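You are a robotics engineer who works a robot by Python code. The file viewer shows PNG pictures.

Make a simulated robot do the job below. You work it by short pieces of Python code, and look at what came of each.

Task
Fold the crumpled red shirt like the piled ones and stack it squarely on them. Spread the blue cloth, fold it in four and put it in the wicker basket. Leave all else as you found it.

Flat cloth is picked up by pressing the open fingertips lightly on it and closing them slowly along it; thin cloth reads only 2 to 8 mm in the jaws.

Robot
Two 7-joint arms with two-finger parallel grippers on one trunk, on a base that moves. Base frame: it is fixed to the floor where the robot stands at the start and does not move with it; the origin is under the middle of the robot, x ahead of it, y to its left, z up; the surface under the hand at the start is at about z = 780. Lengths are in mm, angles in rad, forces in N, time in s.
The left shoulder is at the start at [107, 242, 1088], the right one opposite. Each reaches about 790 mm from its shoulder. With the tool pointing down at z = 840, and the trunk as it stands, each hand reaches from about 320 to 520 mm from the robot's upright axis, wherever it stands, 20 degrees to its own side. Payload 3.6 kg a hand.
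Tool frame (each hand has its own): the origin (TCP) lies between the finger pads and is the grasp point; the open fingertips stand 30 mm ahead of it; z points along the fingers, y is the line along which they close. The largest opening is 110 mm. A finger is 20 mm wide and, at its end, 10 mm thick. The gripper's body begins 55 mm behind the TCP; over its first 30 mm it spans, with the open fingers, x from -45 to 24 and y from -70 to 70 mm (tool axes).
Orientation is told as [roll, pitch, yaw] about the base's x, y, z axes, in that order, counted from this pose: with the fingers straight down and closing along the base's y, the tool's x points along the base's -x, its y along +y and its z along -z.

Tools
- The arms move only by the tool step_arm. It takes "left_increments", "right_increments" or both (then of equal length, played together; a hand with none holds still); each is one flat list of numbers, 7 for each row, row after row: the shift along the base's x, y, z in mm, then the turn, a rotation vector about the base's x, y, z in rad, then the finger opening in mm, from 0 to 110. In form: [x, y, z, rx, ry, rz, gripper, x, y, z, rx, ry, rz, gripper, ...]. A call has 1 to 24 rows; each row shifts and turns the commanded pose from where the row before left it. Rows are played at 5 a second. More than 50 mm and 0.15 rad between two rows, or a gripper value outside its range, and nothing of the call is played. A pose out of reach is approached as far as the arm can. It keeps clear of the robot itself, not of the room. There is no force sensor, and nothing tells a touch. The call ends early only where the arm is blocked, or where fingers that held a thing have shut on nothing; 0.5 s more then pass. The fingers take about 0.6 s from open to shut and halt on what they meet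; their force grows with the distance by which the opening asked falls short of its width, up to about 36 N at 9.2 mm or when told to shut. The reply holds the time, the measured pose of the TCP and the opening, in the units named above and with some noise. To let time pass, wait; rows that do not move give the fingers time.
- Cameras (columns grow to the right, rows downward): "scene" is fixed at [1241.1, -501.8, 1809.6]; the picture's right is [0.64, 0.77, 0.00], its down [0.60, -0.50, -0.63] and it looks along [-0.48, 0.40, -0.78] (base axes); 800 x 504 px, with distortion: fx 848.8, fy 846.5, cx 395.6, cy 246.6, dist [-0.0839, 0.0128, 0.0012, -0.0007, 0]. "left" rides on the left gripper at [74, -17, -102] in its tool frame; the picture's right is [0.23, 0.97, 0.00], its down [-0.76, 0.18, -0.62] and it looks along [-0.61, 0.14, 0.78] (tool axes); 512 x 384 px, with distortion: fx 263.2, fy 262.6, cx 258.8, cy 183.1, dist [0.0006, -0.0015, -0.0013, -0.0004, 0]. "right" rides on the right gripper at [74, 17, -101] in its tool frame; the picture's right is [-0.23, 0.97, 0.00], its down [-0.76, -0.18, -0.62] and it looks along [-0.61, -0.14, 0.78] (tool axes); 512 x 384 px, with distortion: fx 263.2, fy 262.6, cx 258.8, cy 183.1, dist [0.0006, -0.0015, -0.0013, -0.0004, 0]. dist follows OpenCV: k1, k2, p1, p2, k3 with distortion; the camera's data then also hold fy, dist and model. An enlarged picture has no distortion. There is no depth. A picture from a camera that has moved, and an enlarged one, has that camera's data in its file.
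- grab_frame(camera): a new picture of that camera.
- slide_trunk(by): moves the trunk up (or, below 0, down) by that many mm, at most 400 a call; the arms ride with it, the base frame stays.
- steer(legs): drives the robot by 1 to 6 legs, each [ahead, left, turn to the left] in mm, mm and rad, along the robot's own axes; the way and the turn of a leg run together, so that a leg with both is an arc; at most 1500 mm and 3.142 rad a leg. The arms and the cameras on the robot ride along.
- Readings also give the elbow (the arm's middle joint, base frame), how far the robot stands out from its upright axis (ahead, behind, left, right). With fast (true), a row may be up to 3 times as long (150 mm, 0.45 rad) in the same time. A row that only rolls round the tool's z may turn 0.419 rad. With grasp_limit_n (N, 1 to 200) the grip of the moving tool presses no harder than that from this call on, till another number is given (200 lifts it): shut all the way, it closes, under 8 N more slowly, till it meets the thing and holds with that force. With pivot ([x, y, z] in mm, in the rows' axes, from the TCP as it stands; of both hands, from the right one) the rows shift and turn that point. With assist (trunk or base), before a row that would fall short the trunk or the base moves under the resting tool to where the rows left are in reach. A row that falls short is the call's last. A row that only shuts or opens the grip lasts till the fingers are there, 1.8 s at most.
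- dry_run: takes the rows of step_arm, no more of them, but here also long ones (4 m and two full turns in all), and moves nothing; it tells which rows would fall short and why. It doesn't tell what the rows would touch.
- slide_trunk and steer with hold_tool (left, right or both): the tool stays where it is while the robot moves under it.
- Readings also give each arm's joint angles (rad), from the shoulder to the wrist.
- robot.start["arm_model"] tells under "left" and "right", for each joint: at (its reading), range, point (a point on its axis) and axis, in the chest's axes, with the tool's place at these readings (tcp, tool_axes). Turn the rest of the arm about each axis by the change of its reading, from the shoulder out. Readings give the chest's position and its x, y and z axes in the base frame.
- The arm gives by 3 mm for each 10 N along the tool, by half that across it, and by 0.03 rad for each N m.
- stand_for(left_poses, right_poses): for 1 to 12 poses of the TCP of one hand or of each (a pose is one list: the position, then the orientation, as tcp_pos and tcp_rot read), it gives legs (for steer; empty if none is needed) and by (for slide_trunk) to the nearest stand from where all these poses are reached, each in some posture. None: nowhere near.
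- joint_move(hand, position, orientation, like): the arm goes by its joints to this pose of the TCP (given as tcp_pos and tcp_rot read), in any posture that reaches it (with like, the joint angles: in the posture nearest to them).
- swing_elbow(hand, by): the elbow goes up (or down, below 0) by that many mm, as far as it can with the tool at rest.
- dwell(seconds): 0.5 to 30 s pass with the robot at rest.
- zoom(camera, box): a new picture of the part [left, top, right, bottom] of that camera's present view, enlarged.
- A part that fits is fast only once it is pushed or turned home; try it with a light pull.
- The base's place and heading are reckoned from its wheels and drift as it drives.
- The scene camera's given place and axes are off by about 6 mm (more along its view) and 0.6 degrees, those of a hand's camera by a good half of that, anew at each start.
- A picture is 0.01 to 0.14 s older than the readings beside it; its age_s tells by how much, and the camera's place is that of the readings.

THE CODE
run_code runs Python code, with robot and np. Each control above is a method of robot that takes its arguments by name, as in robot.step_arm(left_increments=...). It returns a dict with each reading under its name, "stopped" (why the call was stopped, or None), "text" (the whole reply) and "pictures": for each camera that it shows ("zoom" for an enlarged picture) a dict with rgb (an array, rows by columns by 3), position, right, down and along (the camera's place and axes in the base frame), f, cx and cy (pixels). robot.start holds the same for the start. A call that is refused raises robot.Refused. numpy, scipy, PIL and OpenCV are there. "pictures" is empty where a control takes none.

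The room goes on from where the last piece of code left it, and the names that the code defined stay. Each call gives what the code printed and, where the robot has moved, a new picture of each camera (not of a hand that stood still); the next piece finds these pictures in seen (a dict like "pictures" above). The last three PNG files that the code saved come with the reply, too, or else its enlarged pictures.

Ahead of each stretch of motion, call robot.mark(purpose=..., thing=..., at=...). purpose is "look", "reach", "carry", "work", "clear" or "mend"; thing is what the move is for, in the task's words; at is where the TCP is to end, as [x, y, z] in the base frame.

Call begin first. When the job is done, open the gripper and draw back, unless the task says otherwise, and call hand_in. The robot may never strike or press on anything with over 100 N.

Request:
begin()

```text
The code runs in /workdir/runs/start0.
time: 0.0
left_tcp_pos: [424.8, 137.2, 949.8]
left_tcp_rot: [0.009, 0.003, 0.004]
left_gripper_width: 110.0
left_joint angles: [1.984, 0.693, -1.574, 2.147, 2.37, -1.946, 2.093]
left_elbow: [362.9, 419.1, 1131.0]
right_tcp_pos: [421.6, -205.9, 938.2]
right_tcp_rot: [0.002, 0.004, 0.007]
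right_gripper_width: 110.0
right_joint angles: [1.82, 0.927, -1.426, 2.224, -2.182, 2.079, -2.552]
right_elbow: [318.0, -474.0, 1093.0]
trunk travel left (down, up): [-206.0, 557.0]
robot x, y, heading: [-0.2, 2.4, 0.003]
stands out: [480.0, 270.0, 480.0, 540.0]
chest position: [88.8, -0.2, 1092.5]
chest axes: [[0.9695, 0.0, -0.2451], [0.0, 1.0, 0.0], [0.2451, 0.0, 0.9695]]
at 0 s; pictures: scene, right, left
```

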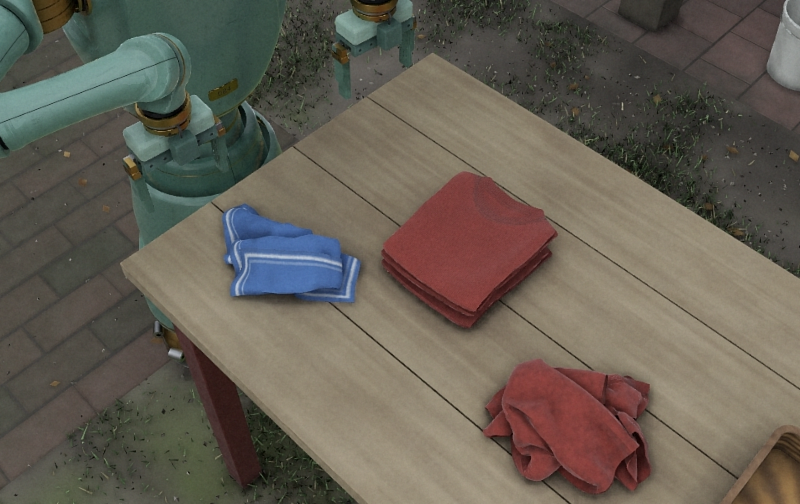

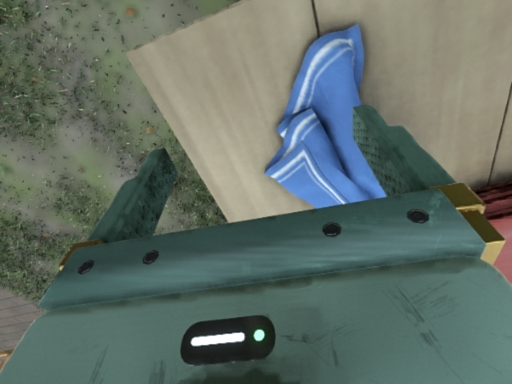

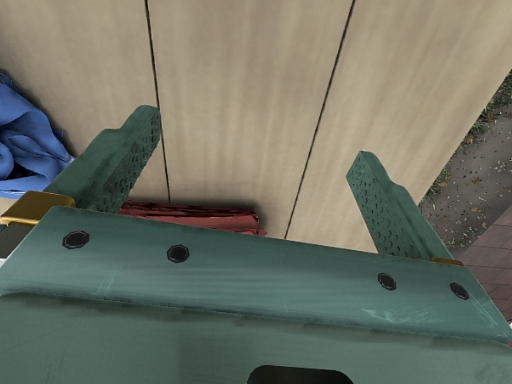

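```python
import numpy as np, cv2
from PIL import Image
print(robot.start.keys())
for k,v in robot.start['pictures'].items():
    print(k,{a:(b if a!='rgb' else b.shape) for a,b in v.items()})
print(robot.start['arm_model'])
def ray(p,u,v):
    K=np.array([[p['f'],0,p['cx']],[0,p.get('fy',p['f']),p['cy']],[0,0,1.]])
    d=np.array(p['dist'],float) if p.get('dist') is not None else np.zeros(5)
    q=cv2.undistortPoints(np.array([[[u,v]]],float),K,d)[0,0]
    r=np.array(p['right'])*q[0]+np.array(p['down'])*q[1]+np.array(p['along'])
    return np.array(p['position'],float),r
def bp(p,u,v,z=780):
    o,r=ray(p,u,v); return o+r*(z-o[2])/r[2]
def proj(p,P):
    P=np.atleast_2d(np.array(P,float))-np.array(p['position'])
    R=np.array([p['right'],p['down'],p['along']])
    Q=P@np.linalg.inv(R)
    K=np.array([[p['f'],0,p['cx']],[0,p.get('fy',p['f']),p['cy']],[0,0,1.]])
    d=np.array(p['dist'],float) if p.get('dist') is not None else np.zeros(5)
    return cv2.projectPoints(Q.reshape(-1,1,3),np.zeros(3),np.zeros(3),K,d)[0].reshape(-1,2)
S=robot.start['pictures']['scene']
for n,uv in dict(c1=(122,263),c2=(433,53),e1=(358,503),e2=(799,277),basket=(790,428),basket2=(720,503),blue=(290,255),pile=(470,250),red=(570,425)).items():
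    print(n,bp(S,*uv).round())
for i,b in enumerate([[200,180,380,320],[360,150,580,340],[460,330,700,504]]):
    z=robot.zoom(camera='scene',box=b)['pictures']['zoom']
    print({a:(b if a!='rgb' else b.shape) for a,b in z.items()})
    Image.fromarray(z['rgb']).save(f'z{i}.png')
```

```text
dict_keys(['stopped', 'text', 'time', 'left_tcp_pos', 'left_tcp_rot', 'left_gripper_width', 'left_joint angles', 'left_elbow', 'right_tcp_pos', 'right_tcp_rot', 'right_gripper_width', 'right_joint angles', 'right_elbow', 'trunk travel left (down, up)', 'robot x, y, heading', 'stands out', 'chest position', 'chest axes', 'pictures', 'arm_model'])
scene {'position': array([1241.1, -501.8, 1809.6]), 'right': array([0.6419, 0.7668, 0.    ]), 'down': array([ 0.5979, -0.5005, -0.6261]), 'along': array([-0.4801,  0.4019, -0.7797]), 'f': 848.8, 'cx': 395.6, 'cy': 246.6, 'fy': 846.5, 'dist': array([-0.0839,  0.0128,  0.0012, -0.0007,  0.    ]), 'model': 'radial', 'age_s': 0.042, 'rgb': (504, 800, 3)}
right {'position': array([ 348.7, -188.5, 1039.8]), 'right': array([0.2195, 0.9756, 0.0014]), 'down': array([ 0.7656, -0.1731,  0.6195]), 'along': array([ 0.6047, -0.1349, -0.7849]), 'f': 263.2, 'cx': 258.8, 'cy': 183.1, 'fy': 262.6, 'dist': array([ 0.0006, -0.0015, -0.0013, -0.0004,  0.    ]), 'model': 'radial', 'age_s': 0.038, 'rgb': (384, 512, 3)}
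left {'position': array([ 351.5,  119.6, 1051.6]), 'right': array([-0.2315,  0.9728,  0.009 ]), 'down': array([0.7629, 0.1757, 0.6221]), 'along': array([ 0.6036,  0.1508, -0.7829]), 'f': 263.2, 'cx': 258.8, 'cy': 183.1, 'fy': 262.6, 'dist': array([ 0.0006, -0.0015, -0.0013, -0.0004,  0.    ]), 'model': 'radial', 'age_s': 0.038, 'rgb': (384, 512, 3)}
{'left': {'at': [1.98392, 0.69272, -1.57411, 2.14606, 2.36946, -1.94639, 2.09195], 'range': [[-1.15192, 2.96706], [-0.40143, 2.56563], [-2.56563, 2.56563], [0.03491, 2.51327], [-2.86234, 2.86234], [-2.86234, 2.86234], [-3.00197, 3.00197]], 'point': [[19.3, 173.7, 0.1], [19.3, 241.8, 0.1], [85.2, 301.5, 29.1], [256.2, 418.6, 104.0], [292.7, 330.5, 119.7], [314.0, 136.0, 128.5], [327.3, 136.4, 75.1]], 'axis': [[0.0, -1.0, 0.0], [-0.402, 0.0, 0.9156], [-0.7045, -0.6387, -0.3093], [0.4001, 0.0025, -0.9165], [-0.1085, 0.9931, -0.0447], [-0.8523, 0.4243, 0.306], [-0.2425, -0.008, 0.9701]], 'slides': [False, False, False, False, False, False, False], 'tcp': [360.0, 137.5, -55.8], 'tool_axes': [[-0.9701, -0.0039, -0.2425], [-0.0057, 1.0, 0.0068], [0.2425, 0.008, -0.9701]]}, 'right': {'at': [1.82073, 0.92694, -1.42663, 2.22303, -2.18096, 2.07799, -2.55167], 'range': [[-1.15192, 2.96706], [-0.40143, 2.56563], [-2.56563, 2.56563], [0.03491, 2.51327], [-2.86234, 2.86234], [-2.86234, 2.86234], [-3.00197, 3.00197]], 'point': [[19.3, -173.6, 0.1], [19.3, -241.7, 0.2], [73.7, -316.5, 14.1], [222.0, -473.9, 56.4], [269.5, -393.6, 82.0], [314.2, -206.1, 116.5], [327.5, -206.0, 63.1]], 'axis': [[0.0, -1.0, 0.0], [0.2479, 0.0, -0.9688], [0.5816, -0.7998, 0.1489], [-0.3566, -0.0862, 0.9303], [0.2281, 0.9576, 0.1762], [-0.3519, 0.7169, -0.6018], [0.2418, 0.0018, -0.9703]], 'slides': [False, False, False, False, False, False, False], 'tcp': [360.1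, -205.8, -67.9], 'tool_axes': [[-0.9703, -0.0074, -0.2418], [-0.0077, 1.0, 0.0], [0.2418, 0.0018, -0.9703]]}}
c1 [ 361. -316.  780.]
c2 [287. 391. 780.]
e1 [ 895. -274.  780.]
e2 [1052.  468.  780.]
basket [1192.  236.  780.]
basket2 [1193.   77.  780.]
blue [ 515. -107.  780.]
pile [686. 113. 780.]
red [992.  11. 780.]
{'position': array([1241.1, -501.8, 1809.6]), 'right': array([0.6419, 0.7668, 0.    ]), 'down': array([ 0.5979, -0.5005, -0.6261]), 'along': array([-0.4801,  0.4019, -0.7797]), 'f': 3042.6, 'cx': 780.1, 'cy': 240.8, 'age_s': 0.042, 'rgb': (506, 800, 3)}
{'position': array([1241.1, -501.8, 1809.6]), 'right': array([0.6419, 0.7668, 0.    ]), 'down': array([ 0.5979, -0.5005, -0.6261]), 'along': array([-0.4801,  0.4019, -0.7797]), 'f': 2240.2, 'cx': 202.1, 'cy': 257.3, 'age_s': 0.042, 'rgb': (506, 800, 3)}
{'position': array([1241.1, -501.8, 1809.6]), 'right': array([0.6419, 0.7668, 0.    ]), 'down': array([ 0.5979, -0.5005, -0.6261]), 'along': array([-0.4801,  0.4019, -0.7797]), 'f': 2397.1, 'cx': -129.2, 'cy': -236.5, 'age_s': 0.042, 'rgb': (506, 800, 3)}
at 0 s; pictures: z0.png, z1.png, z2.png
```

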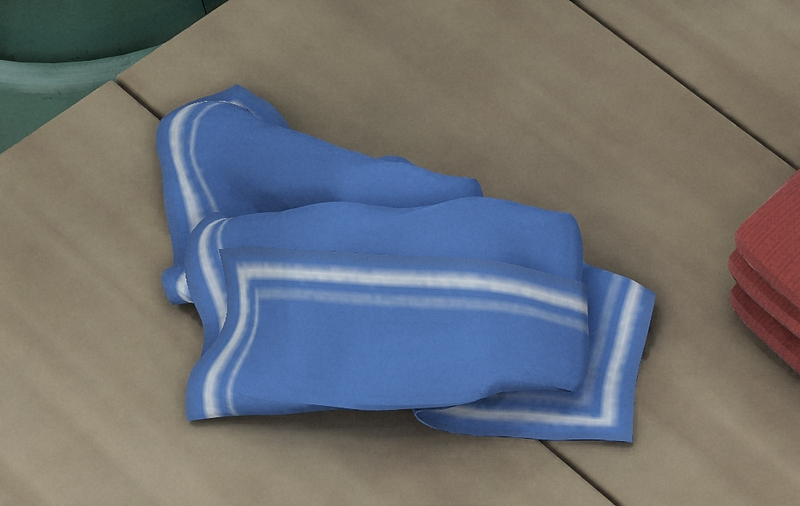

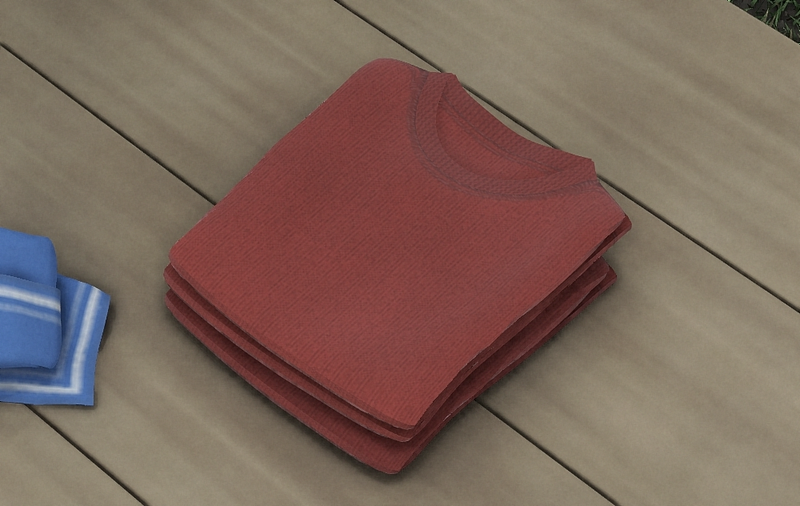

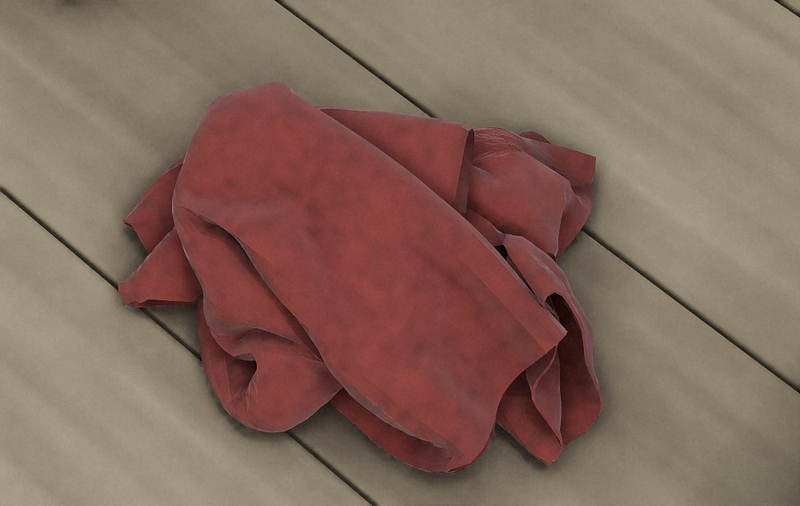

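```python
def topview(p,x0,x1,y0,y1,z=780,s=1.0,grid=100,name=None):
    # picture: right = +x, up = +y
    xs=np.arange(x0,x1,1/s); ys=np.arange(y1,y0,-1/s)
    X,Y=np.meshgrid(xs,ys)
    P=np.stack([X.ravel(),Y.ravel(),np.full(X.size,z)],1)-np.array(p['position'])
    R=np.array([p['right'],p['down'],p['along']]); Q=P@np.linalg.inv(R)
    bad=Q[:,2]<1
    a=Q[:,0]/Q[:,2]; b=Q[:,1]/Q[:,2]
    d=p.get('dist'); d=np.zeros(5) if d is None else d
    r2=a*a+b*b; k=1+d[0]*r2+d[1]*r2**2+d[4]*r2**3
    aa=a*k+2*d[2]*a*b+d[3]*(r2+2*a*a); bb=b*k+d[2]*(r2+2*b*b)+2*d[3]*a*b
    u=aa*p['f']+p['cx']; v=bb*p.get('fy',p['f'])+p['cy']
    u[bad|(r2>3)]=-10
    im=cv2.remap(p['rgb'],u.reshape(X.shape).astype('f4'),v.reshape(X.shape).astype('f4'),cv2.INTER_CUBIC)
    im=np.ascontiguousarray(im)
    if grid:
        ov=im.copy()
        for x in range(int(np.ceil(x0/grid)*grid),int(x1),grid):
            c=int((x-x0)*s); cv2.line(ov,(c,0),(c,im.shape[0]),(255,255,0),1)
        for y in range(int(np.ceil(y0/grid)*grid),int(y1),grid):
            c=int((y1-y)*s); cv2.line(ov,(0,c),(im.shape[1],c),(255,255,0),1)
        im=cv2.addWeighted(im,0.75,ov,0.25,0)
        for x in range(int(np.ceil(x0/grid)*grid),int(x1),grid):
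            cv2.putText(im,str(x),(int((x-x0)*s)+2,12),0,0.4,(255,255,0),1)
        for y in range(int(np.ceil(y0/grid)*grid),int(y1),grid):
            cv2.putText(im,str(y),(2,int((y1-y)*s)-2),0,0.4,(255,255,0),1)
    if name: Image.fromarray(im).save(name)
    return im
topview(S,200,1400,-450,600,name='top.png')
Image.fromarray(cv2.resize(S['rgb'],None,fx=2,fy=2,interpolation=cv2.INTER_CUBIC)).save('s2.png')
z=robot.zoom(camera='scene',box=[660,390,800,504])['pictures']['zoom'];Image.fromarray(z['rgb']).save('z0.png')
```

```text
at 0 s; pictures: top.png, s2.png, z0.png
```

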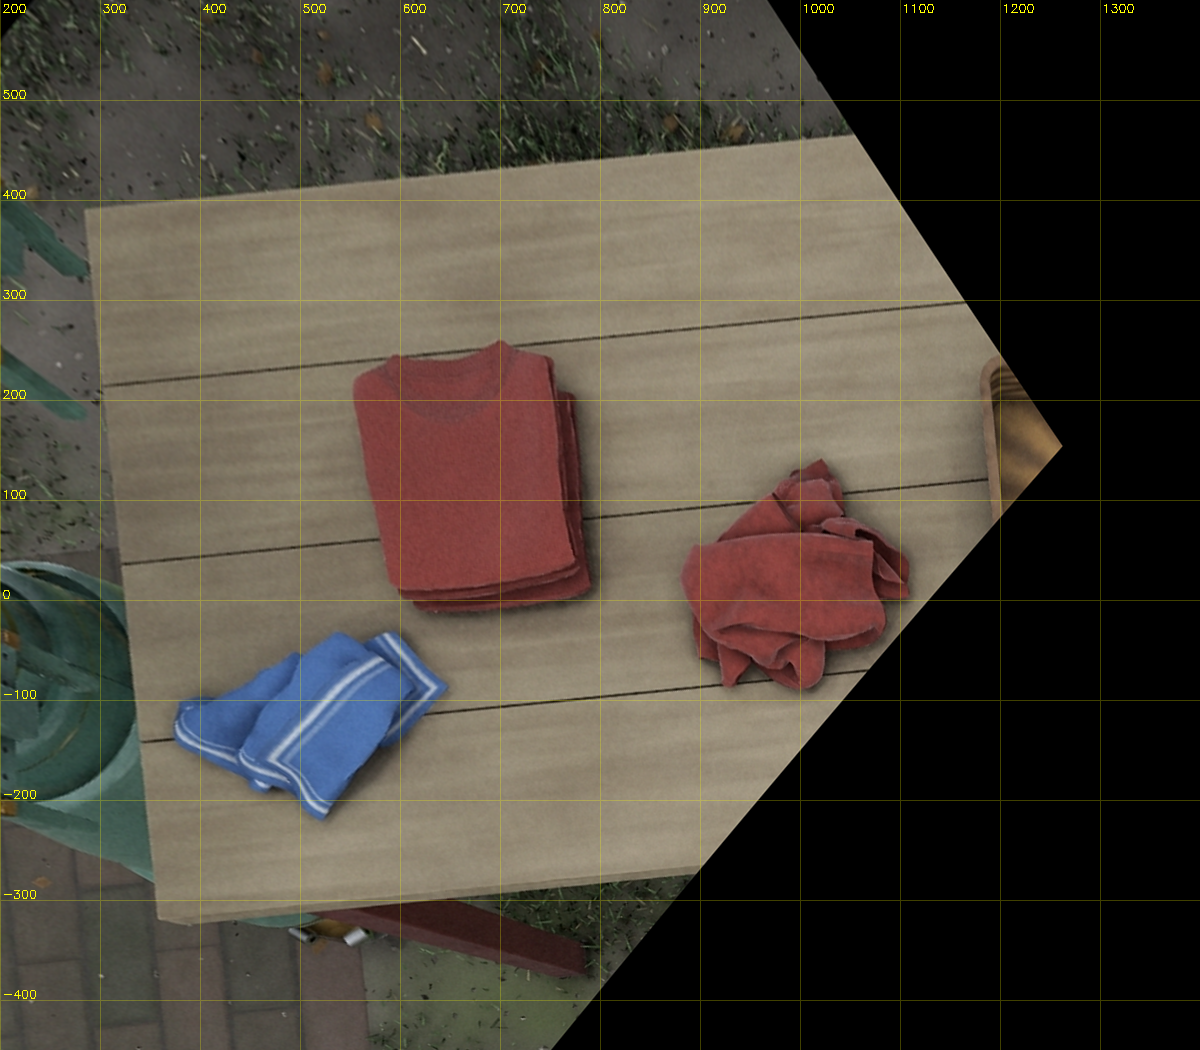

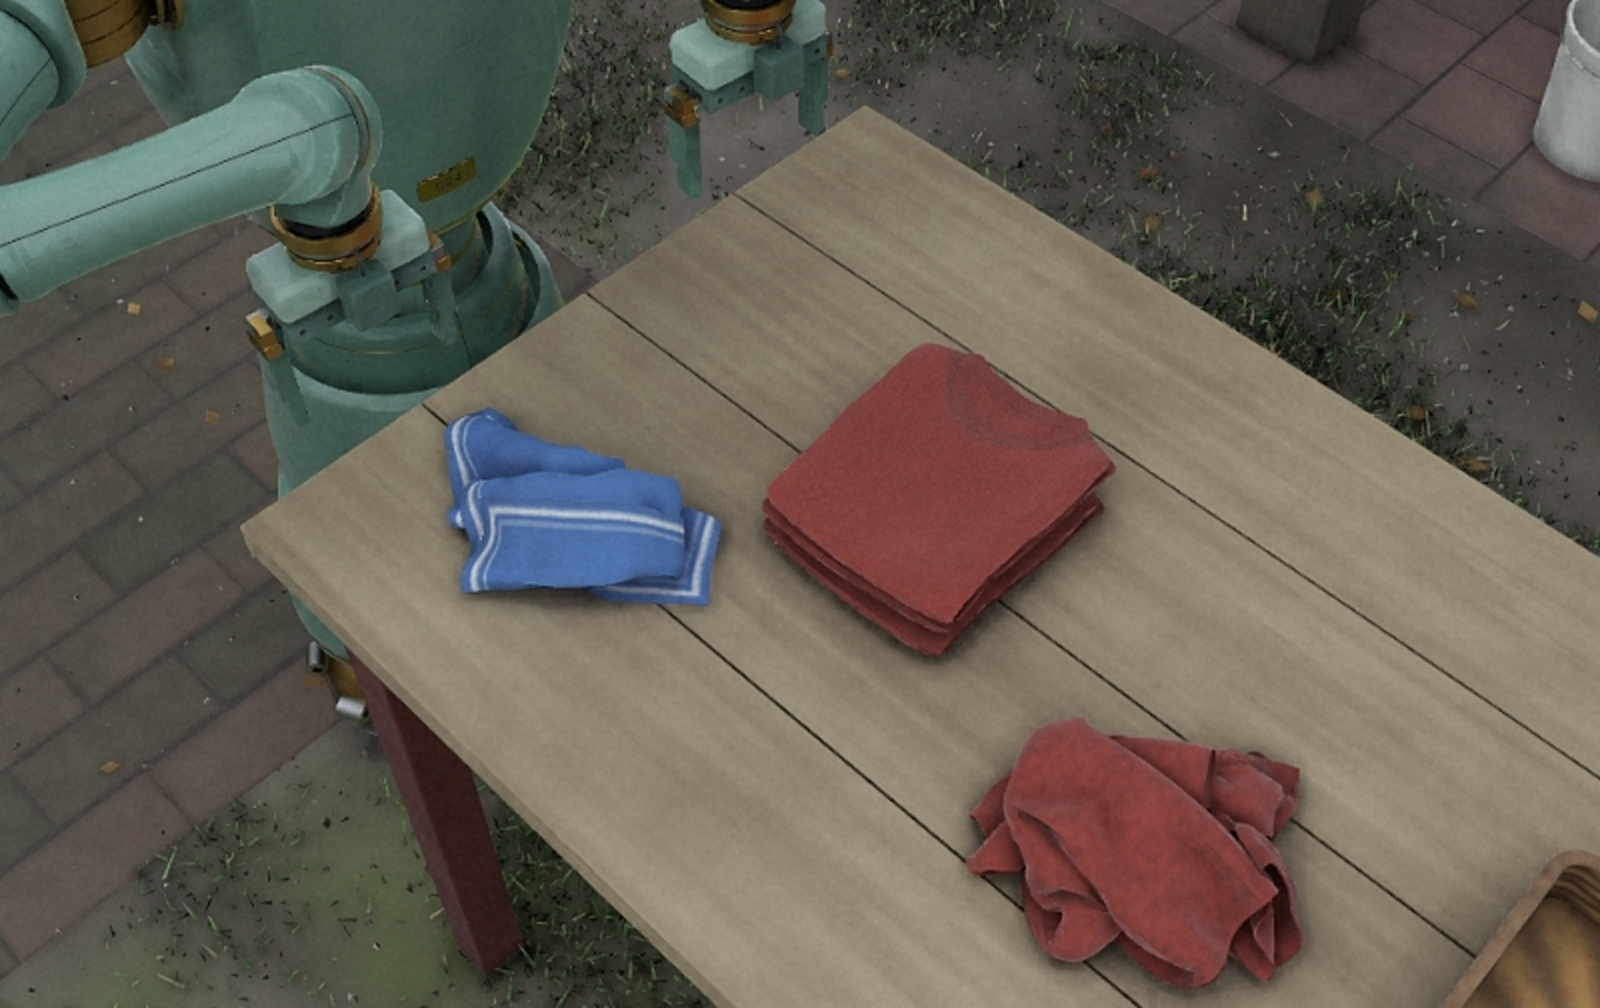

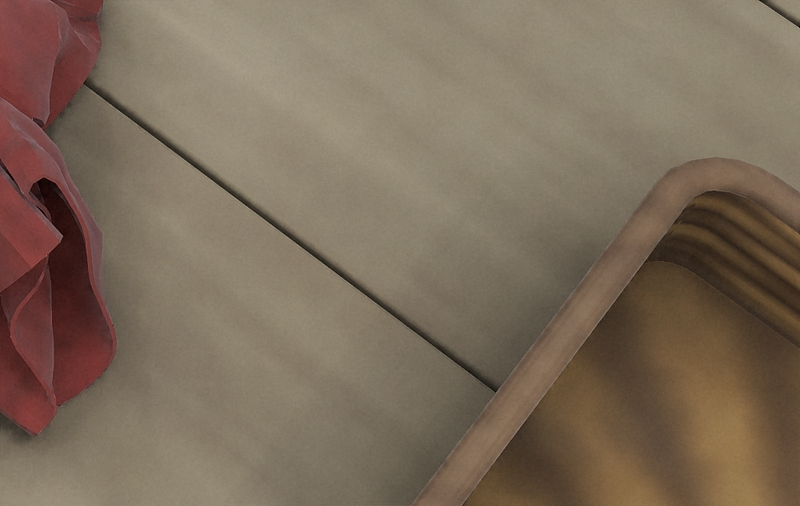

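```python
def zm(cam,box,name):
    z=robot.zoom(camera=cam,box=[int(b) for b in box])['pictures']['zoom'];Image.fromarray(z['rgb']).save(name);return z
a=zm('scene',[450,215,570,335],'z0.png')
b=zm('scene',[375,235,495,335],'z1.png')
c=zm('left',[90,160,300,260],'z2.png')
for n,uv in dict(post=(655,30),post2=(620,10),bucket=(785,88),leg=(243,487),wheel=(172,350),a=(0,503),b=(350,503),c=(799,270),d=(799,0),e=(0,0)).items():
    print(n,bp(S,*uv,z=0).round())
```

```text
post [ -39. 1756.    0.]
post2 [-194. 1750.    0.]
bucket [ 435. 1851.    0.]
leg [ 439. -276.    0.]
wheel [  23. -212.    0.]
a [ 124. -724.    0.]
b [ 621. -114.    0.]
c [ 896. 1223.    0.]
d [ 185. 2332.    0.]
e [-1710.    64.     0.]
at 0 s; pictures: z0.png, z1.png, z2.png
```

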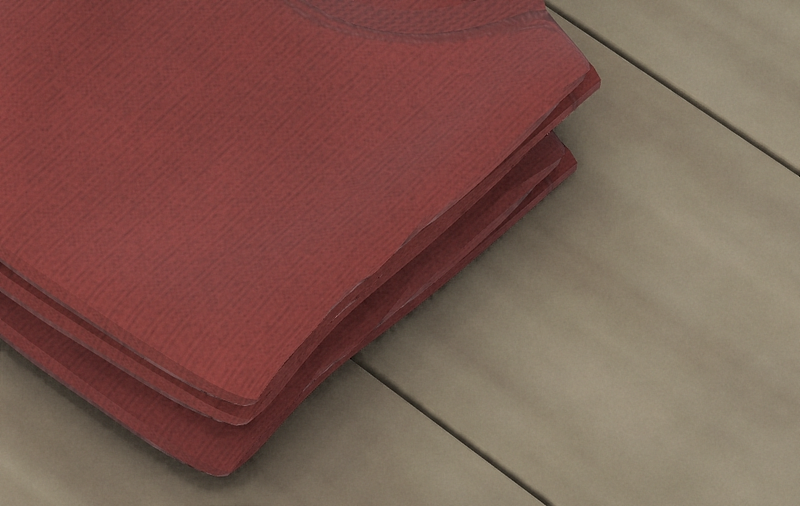

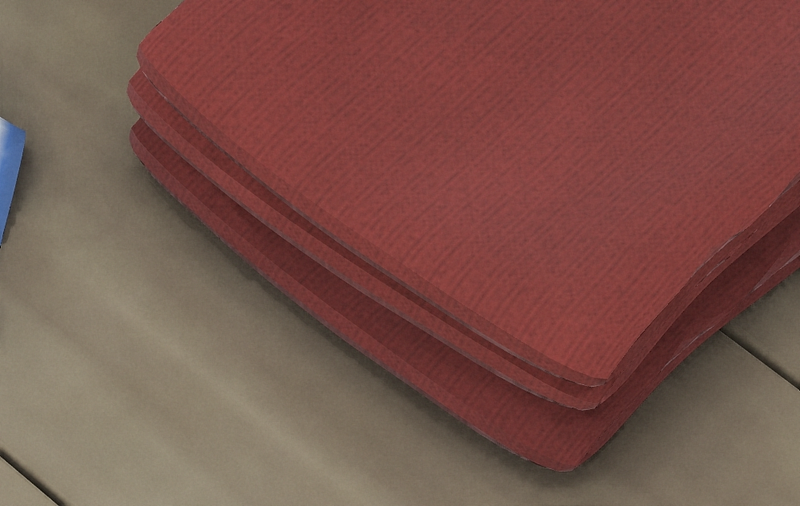

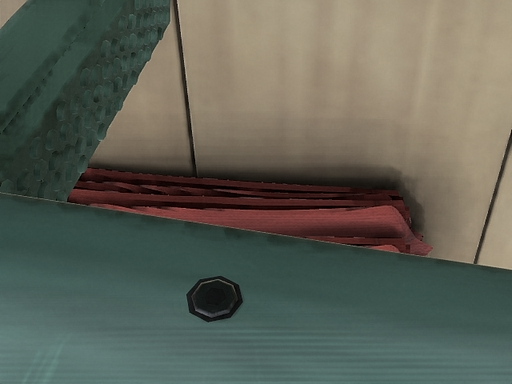

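```python
a=zm('scene',[475,350,595,440],'z0.png')
b=zm('scene',[560,360,680,450],'z1.png')
c=zm('scene',[510,415,660,504],'z2.png')
r=robot.dry_run(right_increments=[100,0,-100,0,0,0,110]+[50,0,0,0,0,0,110]*8)
print(r['text'])
r=robot.dry_run(right_increments=[100,0,-100,0,-0.7,0,110]+[50,0,0,0,0,0,110]*8)
print(r['text'])
for x in [500,600,650,700,750,800,900]:
    r=robot.stand_for(right_poses=[[x,-200,812,0,0,0]])
    print(x,r['text'])
```

```text
right hand would fall short: row 4, 5, 6, 7, 8, 9 (row 4: joint 7 at its end (1 is at the shoulder); short by 17.0 mm and 0.0 rad; no clear posture reaches the last pose from here; it does with the base 200.0 mm ahead and 0.0 to the left and the trunk moved by -150.0; with assist the robot looks for a place from which the rows are in reach)
right hand would fall short: row 8, 9 (row 8: joint 7 at its end (1 is at the shoulder); short by 50.0 mm and 0.0 rad; no clear posture reaches the last pose from here; it does with the base 100.0 mm ahead and 0.0 to the left and the trunk moved by -150.0; with assist the robot looks for a place from which the rows are in reach)
500 legs: []
by: 0.0
600 legs: []
by: -100.0
650 legs: [[75.0, 0.0, 0.0]]
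by: 0.0
700 legs: [[75.0, 0.0, 0.0]]
by: -100.0
750 legs: [[75.0, 0.0, 0.0], [0.0, 0.0, 0.262]]
by: -100.0
800 legs: [[75.0, 0.0, 0.0], [0.0, 0.0, 0.524]]
by: -100.0
900 legs: [[225.0, 0.0, 0.0], [0.0, 0.0, 1.047]]
by: 100.0
at 0 s; pictures: scene, z0.png, z1.png, z2.png
```

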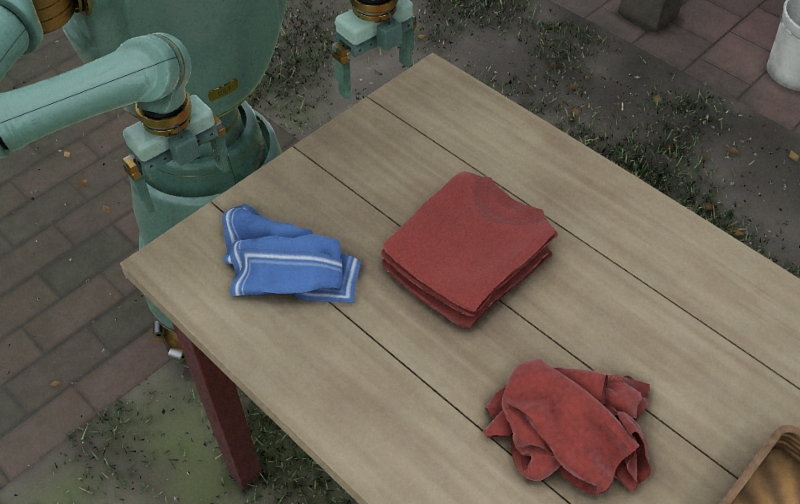

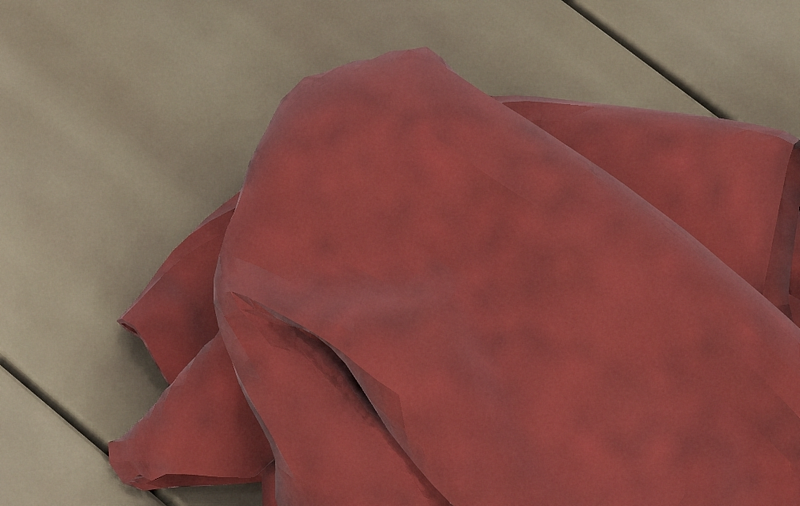

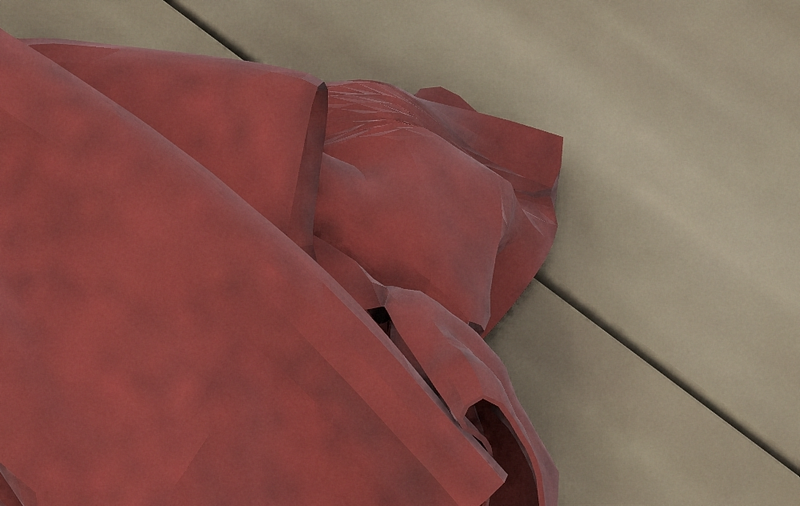

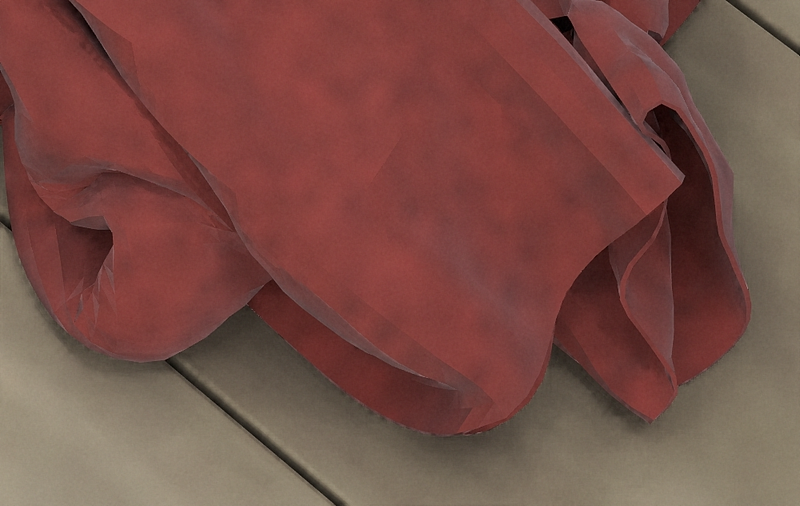

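```python
from scipy.spatial.transform import Rotation as Rot
from scipy.optimize import least_squares
AM=robot.start['arm_model']
R0=np.diag([-1.,1,-1])
def rpy2R(r): return Rot.from_euler('xyz',r).as_matrix()@R0
def R2rpy(R): return Rot.from_matrix(R@R0.T).as_euler('xyz')
def _rot(a,t):
    K=np.array([[0,-a[2],a[1]],[a[2],0,-a[0]],[-a[1],a[0],0]]); return np.eye(3)+np.sin(t)*K+(1-np.cos(t))*K@K
_M={h:dict(at=np.array(AM[h]['at']),pt=np.array(AM[h]['point']),ax=np.array([np.array(a)/np.linalg.norm(a) for a in AM[h]['axis']]),rng=np.array(AM[h]['range']),tcp=np.array(AM[h]['tcp']),T=np.array(AM[h]['tool_axes']).T) for h in AM}
def fk_chest(h,q):
    m=_M[h]; R=np.eye(3); t=np.zeros(3); pts=[]; axs=[]
    for i in range(7):
        pts.append(R@m['pt'][i]+t); axs.append(R@m['ax'][i])
        Ri=_rot(m['ax'][i],q[i]-m['at'][i]); t=t+R@(m['pt'][i]-Ri@m['pt'][i]); R=R@Ri
    return R@m['tcp']+t,R@m['T'],np.array(pts),np.array(axs)
def chest(r): return np.array(r['chest position']),np.array(r['chest axes']).T
def fk(h,q,ch):
    p,R,pts,ax=fk_chest(h,q); return ch[1]@p+ch[0],ch[1]@R,pts@ch[1].T+ch[0]
def ik(h,P,Rt,ch,q0,it=80,margin=0.03):
    m=_M[h]; q=np.array(q0,float); Pc=ch[1].T@(np.array(P,float)-ch[0]); Rc=ch[1].T@Rt
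    lo=m['rng'][:,0]+margin; hi=m['rng'][:,1]-margin
    for k in range(it):
        p,R,pts,ax=fk_chest(h,q)
        e=np.r_[(Pc-p)/300,Rot.from_matrix(Rc@R.T).as_rotvec()]
        if np.linalg.norm(e)<1e-3: break
        J=np.r_[np.cross(ax,p-pts).T/300,ax.T]
        w=np.ones(7)
        for _ in range(2):
            Jw=J*w; dq=w*(Jw.T@np.linalg.solve(Jw@Jw.T+0.003*np.eye(6),e))
            w[((q<=lo+1e-6)&(dq<0))|((q>=hi-1e-6)&(dq>0))]=0
        n=np.abs(dq).max()
        if n>0.3: dq*=0.3/n
        q=np.clip(q+dq,lo,hi)
    return q,np.linalg.norm(e[:3])*300,np.linalg.norm(e[3:])
st=robot.start; ch=chest(st)
for h in ['left','right']:
    p,R,pts=fk(h,st[h+'_joint angles'],ch); print(h,p.round(),R2rpy(R).round(3),pts.round())
for h,sg in [('left',1),('right',-1)]:
  for y in [50,200,350]:
    for pitch in [0,-0.4,-0.8]:
      out=[]
      for yaw in [-1.57,-0.8,0,0.8,1.57]:
        q=np.array(st[h+'_joint angles']); Rt=Rot.from_euler('y',pitch).as_matrix()@rpy2R([0,0,yaw])
        q,e,a=ik(h,[450,sg*y,812],Rt,ch,q); best=None
        if e<2 and a<0.01:
          for x in range(470,950,20):
            q,e,a=ik(h,[x,sg*y,812],Rt,ch,q)
            if e>2 or a>0.01: break
            best=x
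        out.append(best)
      print(h,y,pitch,out)
```

```text
left [424. 137. 950.] [0.008 0.003 0.004] [[ 108.  174. 1088.]
 [ 108.  242. 1088.]
 [ 179.  301. 1100.]
 [ 363.  418. 1131.]
 [ 402.  330. 1137.]
 [ 424.  136. 1140.]
 [ 424.  136. 1085.]]
right [ 421. -206.  938.] [0.001 0.003 0.008] [[ 108. -174. 1088.]
 [ 108. -242. 1088.]
 [ 164. -317. 1088.]
 [ 318. -474. 1093.]
 [ 370. -394. 1106.]
 [ 422. -206. 1128.]
 [ 422. -206. 1073.]]
left 50 0 [670, 670, 670, 670, None]
left 50 -0.4 [730, 730, 730, None, None]
left 50 -0.8 [790, 790, 790, 790, 790]
left 200 0 [690, 690, 690, 690, None]
left 200 -0.4 [770, 770, 770, 770, 770]
left 200 -0.8 [830, 830, 830, 830, 830]
left 350 0 [690, 690, 690, 690, 690]
left 350 -0.4 [750, 750, 750, 750, 750]
left 350 -0.8 [810, 810, 810, 810, None]
right 50 0 [670, 670, 650, 510, None]
right 50 -0.4 [730, 730, 730, 650, 530]
right 50 -0.8 [790, 790, 790, 770, 690]
right 200 0 [690, 690, 650, None, None]
right 200 -0.4 [770, 770, 750, 630, None]
right 200 -0.8 [None, None, None, None, None]
right 350 0 [690, 690, 570, None, None]
right 350 -0.4 [750, 750, 710, None, None]
right 350 -0.8 [None, None, None, None, None]
at 0 s; pictures: none, as the robot has not moved
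```

```python
Rr=robot.start['pictures']['right']; Ll=robot.start['pictures']['left']
topview(Rr,-200,1800,-1600,200,z=0,s=0.45,grid=200,name='g0.png')
topview(S,-600,1400,-1200,600,z=0,s=0.45,grid=200,name='g1.png')
zm('right',[0,0,260,320],'z0.png')
# table height / edge cross-check between cameras
def tri(*obs):
    A=np.zeros((3,3));b=np.zeros(3)
    for p,u,v in obs:
        o,r=ray(p,u,v); r=r/np.linalg.norm(r); M=np.eye(3)-np.outer(r,r); A+=M; b+=M@o
    X=np.linalg.solve(A,b)
    return X,[np.linalg.norm(np.cross(X-ray(p,u,v)[0],ray(p,u,v)[1]/np.linalg.norm(ray(p,u,v)[1]))).round(1) for p,u,v in obs]
print(tri((S,121,263),(Rr,127,51)), bp(Rr,127,51), bp(Rr,228,222))
```

```text
(array([ 371.63498279, -315.30494896,  789.35793195]), [np.float64(4.8), np.float64(4.8)]) [ 375.00339129 -315.4295905   780.        ] [ 608.21769022 -291.46199866  780.        ]
at 0 s; pictures: g0.png, g1.png, z0.png
```

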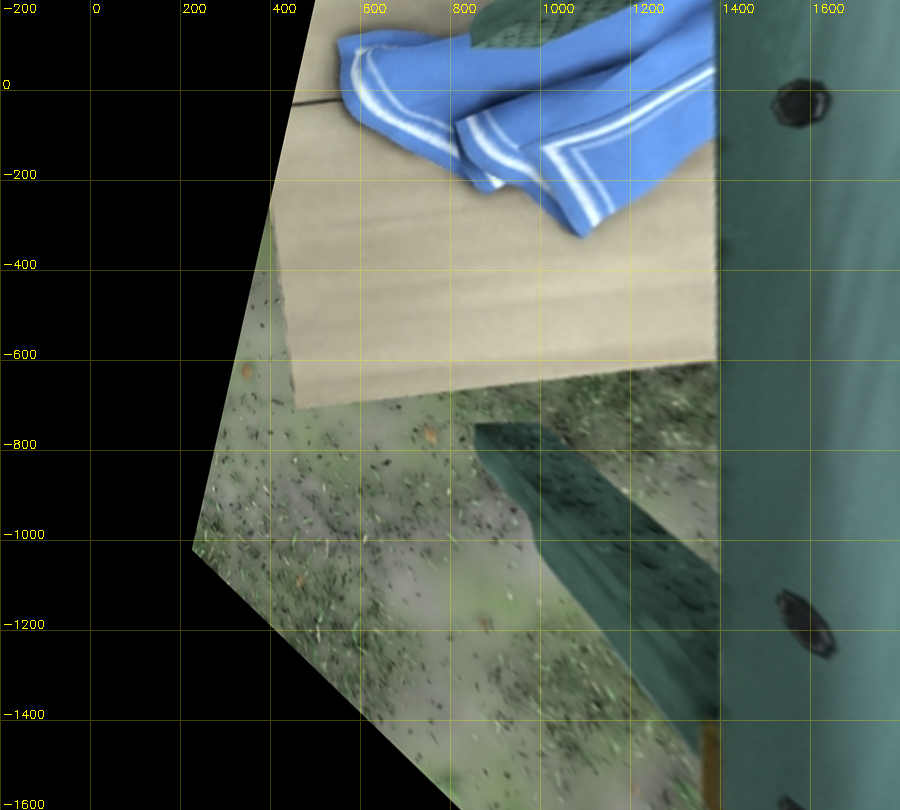

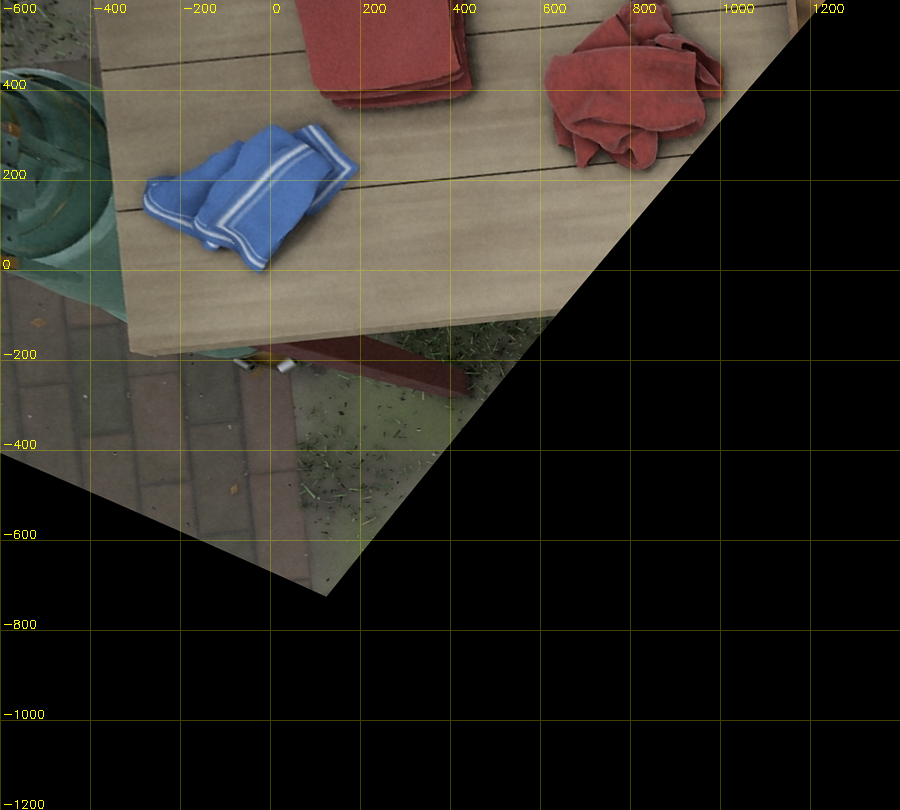

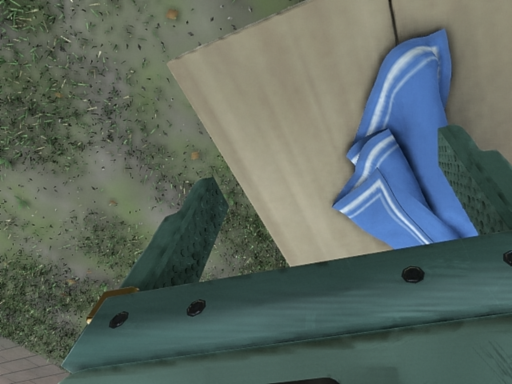

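```python
shirt0=[a,b,c]
z=robot.zoom(camera='scene',box=[0,0,420,380])['pictures']['zoom']
im=np.ascontiguousarray(z['rgb']).copy()
t=np.linspace(0,2*np.pi,60)
for zz,r,col in [(0,270,(255,0,0)),(500,150,(255,255,0)),(600,150,(0,255,255)),(780,150,(255,0,255)),(900,200,(0,0,255))]:
    P=proj(z,np.c_[r*np.cos(t),r*np.sin(t),np.full(60,zz)])
    cv2.polylines(im,[P.astype(np.int32)],True,col,1)
for zz in range(0,1200,100):
    P=proj(z,[0,0,zz])[0]; cv2.circle(im,tuple(P.astype(int)),2,(255,255,255),-1); cv2.putText(im,str(zz),tuple(P.astype(int)),0,0.35,(255,255,255),1)
Image.fromarray(cv2.resize(im,None,fx=1.7,fy=1.7,interpolation=cv2.INTER_CUBIC)).save('z0.png')
```

```text
at 0 s; pictures: z0.png
```

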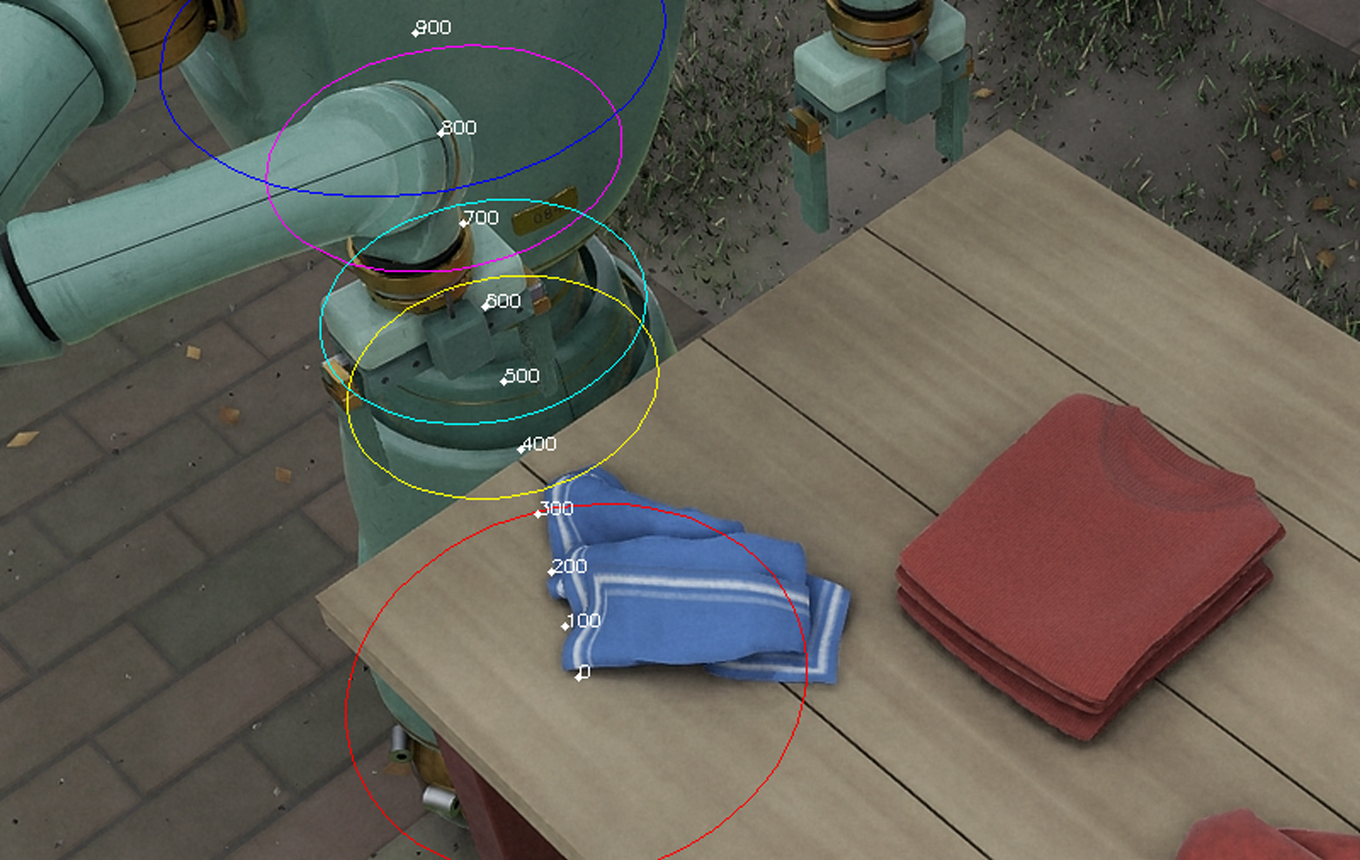

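```python
from scipy.spatial.transform import Slerp
from scipy.interpolate import PchipInterpolator
TH=0.1; T0=np.array([366.,-316,0])
def Rz(a): return Rot.from_euler('z',a).as_matrix()
def Rx(a): return Rot.from_euler('x',a).as_matrix()
def Ry(a): return Rot.from_euler('y',a).as_matrix()
def T2B(p): return Rz(TH)@np.array(p,float)+T0
def B2T(p): return Rz(-TH)@(np.array(p,float)-T0)
last=robot.start
cmd={}
def sync(r=None,hands=('left','right')):
    r=r or last
    for h in hands:
        g=cmd[h][2] if h in cmd else 110.
        cmd[h]=[np.array(r[h+'_tcp_pos'],float),rpy2R(r[h+'_tcp_rot']),g]
sync()
def path(h,wps,start=None):
    # wps: list of (n_rows,pos,R,grip) in base frame; smooth curve through them
    p0,Ra,g0=start or cmd[h]
    ts=[0];P=[p0];Rs=[Ra];G=[g0]
    for n,p,R,g in wps:
        ts.append(ts[-1]+n);P.append(P[-1] if p is None else np.array(p,float));Rs.append(Rs[-1] if R is None else R);G.append(G[-1] if g is None else g)
    tt=np.arange(ts[-1]+1)
    Pp=PchipInterpolator(ts,np.array(P))(tt) if len(ts)>2 else np.linspace(P[0],P[1],len(tt))
    Rr_=Slerp(ts,Rot.from_matrix(np.array(Rs)))(tt).as_matrix()
    Gg=np.interp(tt,ts,G)
    return [[Pp[i],Rr_[i],Gg[i]] for i in range(len(tt))]
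def rows(ps):
    out=[]
    for a,b in zip(ps[:-1],ps[1:]):
        out.append(list(b[0]-a[0])+list(Rot.from_matrix(b[1]@a[1].T).as_rotvec())+[float(np.clip(b[2],0,110))])
    return np.array(out)
def show(r):
    s=f"t={r['time']} stopped={r['stopped']}"
    for h in ('left','right'):
        s+=f"\n {h}: T{B2T(r[h+'_tcp_pos']).round(1)} cmdT{B2T(cmd[h][0]).round(1)} w={r[h+'_gripper_width']} q={np.round(r[h+'_joint angles'],2)} elbowT={B2T(r[h+'_elbow']).round()}"
    print(s)
def play(pp,dry=False,fast=False,verbose=True,**kw):
    global last
    n=max(len(v) for v in pp.values())
    for h in pp: pp[h]=pp[h]+[pp[h][-1]]*(n-len(pp[h]))
    rr={h:rows(pp[h]) for h in pp}
    for h in rr:
        m=np.linalg.norm(rr[h][:,:3],axis=1).max(); a=np.linalg.norm(rr[h][:,3:6],axis=1).max()
        if dry or m>(150 if fast else 50) or a>(0.45 if fast else 0.15): print(h,'rows',n-1,'max step',m.round(1),a.round(3))
        if not dry: assert m<=(150 if fast else 50) and a<=(0.45 if fast else 0.15)
    if dry:
        idx=np.unique(np.round(np.linspace(0,n-1,min(n,25))).astype(int))
        r=robot.dry_run(**{h+'_increments':[float(x) for x in rows([pp[h][i] for i in idx]).ravel()] for h in pp})
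        print('DRY:',r['text']); return r
    k=int(np.ceil((n-1)/24)); cuts=np.round(np.linspace(0,n-1,k+1)).astype(int)
    for i0,i1 in zip(cuts[:-1],cuts[1:]):
        if fast: kw['fast']=True
        r=robot.step_arm(**{h+'_increments':[float(x) for x in rr[h][i0:i1].ravel()] for h in rr},**kw)
        last=r
        for h in pp: cmd[h]=[pp[h][i1][0].copy(),pp[h][i1][1].copy(),pp[h][i1][2]]
        if r['stopped'] or 'short' in r['text']:
            print(r['text']); sync(r,tuple(pp)); break
    if verbose: show(r)
    return r
def go(left=None,right=None,**kw):
    pp={}
    if left: pp['left']=path('left',left)
    if right: pp['right']=path('right',right)
    return play(pp,**kw)
go(left=[(5,[400,180,1100],Ry(-0.15)@R0,110)],right=[(5,[400,-180,1100],Ry(-0.15)@R0,110)],dry=True)
def simlegs(legs,pose):
    x,y,th=pose; out=[]
    for a,l,t in legs:
        for i in range(40):
            th+=t/80; x+=(a*np.cos(th)-l*np.sin(th))/40; y+=(a*np.sin(th)+l*np.cos(th))/40; th+=t/80; out.append((x,y,th))
    return np.array(out)
def leg_to(p0,p1):
    t=p1[2]-p0[2]; d=Rz(-p0[2])[:2,:2]@(np.array(p1[:2])-np.array(p0[:2]))
    if abs(t)<1e-4: return [float(d[0]),float(d[1]),0.]
    V=np.array([[np.sin(t),-(1-np.cos(t))],[1-np.cos(t),np.sin(t)]])/t
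    a=np.linalg.solve(V,d); return [float(a[0]),float(a[1]),float(t)]
w=[(0,2,0.003),(30,-420,0.3),(480,-700,1.5),(*T2B([600,-300,0])[:2],TH+np.pi/2)]
legs=[leg_to(a,b) for a,b in zip(w[:-1],w[1:])]; print(np.round(legs,2))
tr=simlegs(legs,w[0]); print('leg clearance',np.hypot(tr[:,0]-420,tr[:,1]+265).min(),'corner',np.hypot(tr[:,0]-370,tr[:,1]+316).min(),tr[::10].round(1))
```

```text
left rows 5 max step 31.6 0.031
right rows 5 max step 33.1 0.031
DRY: every row is in reach
[[-3.4160e+01 -4.2325e+02  3.0000e-01]
 [ 6.4170e+01 -5.5952e+02  1.2000e+00]
 [ 1.3806e+02 -5.1565e+02  1.7000e-01]]
leg clearance 412.227618706917 corner 345.8919739365287 [[-8.000e-01 -8.600e+00  0.000e+00]
 [-4.300e+00 -1.147e+02  1.000e-01]
 [ 1.000e-01 -2.207e+02  2.000e-01]
 [ 1.230e+01 -3.261e+02  2.000e-01]
 [ 3.590e+01 -4.328e+02  3.000e-01]
 [ 1.144e+02 -5.490e+02  6.000e-01]
 [ 2.238e+02 -6.369e+02  9.000e-01]
 [ 3.542e+02 -6.885e+02  1.200e+00]
 [ 4.931e+02 -6.975e+02  1.500e+00]
 [ 6.234e+02 -6.688e+02  1.500e+00]
 [ 7.524e+02 -6.346e+02  1.600e+00]
 [ 8.798e+02 -5.949e+02  1.600e+00]]
at 0 s; pictures: scene
```

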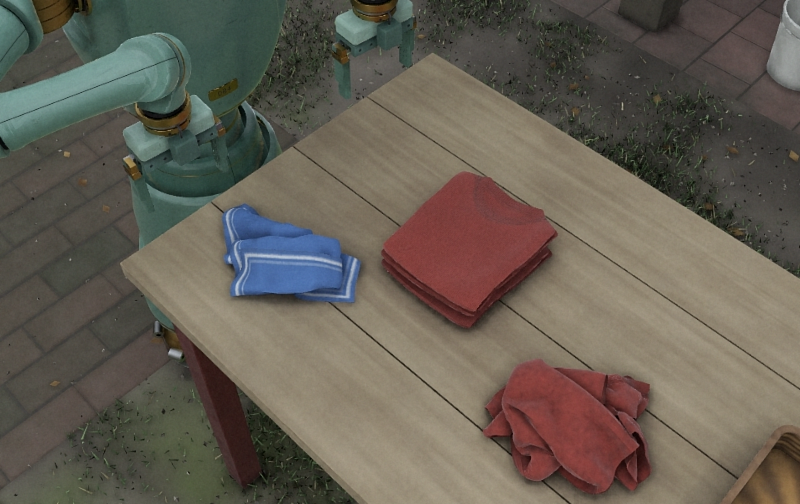

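```python
robot.mark(purpose='reach',thing='crumpled red shirt',at=[float(x) for x in T2B([740,280,850])])
go(left=[(6,[400,180,1100],Ry(-0.15)@R0,110)],right=[(6,[400,-180,1100],Ry(-0.15)@R0,110)])
r=robot.steer(legs=legs[:2]); last=r; sync(); print(r['text'])
```

```text
t=1.7 stopped=None
 left: T[  83.6  490.2 1100.4] cmdT[  83.3  490.1 1100. ] w=110.0 q=[ 2.4   0.83 -1.5   2.15  2.78 -2.15  2.12] elbowT=[  11.  771. 1219.]
 right: T[  47.3  131.6 1100.8] cmdT[  47.4  131.9 1100. ] w=110.0 q=[ 2.23  0.81 -1.29  2.15 -2.02  2.35 -2.58] elbowT=[ -58. -127. 1190.]
time: 7.9
left_tcp_pos: [311.1, -289.5, 1099.9]
left_tcp_rot: [0.002, -0.147, 1.525]
left_gripper_width: 110.0
left_joint angles: [2.403, 0.827, -1.499, 2.15, 2.784, -2.147, 2.119]
left_elbow: [34.9, -376.9, 1218.9]
right_tcp_pos: [671.0, -306.5, 1099.8]
right_tcp_rot: [0.002, -0.149, 1.524]
right_gripper_width: 110.0
right_joint angles: [2.224, 0.806, -1.292, 2.152, -2.021, 2.344, -2.581]
right_elbow: [934.1, -399.0, 1189.0]
trunk travel left (down, up): [-206.0, 557.0]
robot x, y, heading: [470.9, -696.7, 1.52]
stands out: [440.0, 300.0, 520.0, 520.0]
chest position: [476.2, -609.6, 1093.0]
chest axes: [[0.0462, 0.9685, -0.2446], [-0.9989, 0.0477, 0.0002], [0.0119, 0.2443, 0.9696]]
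cut short: leg 2
at 8 s; pictures: scene, right, left
```

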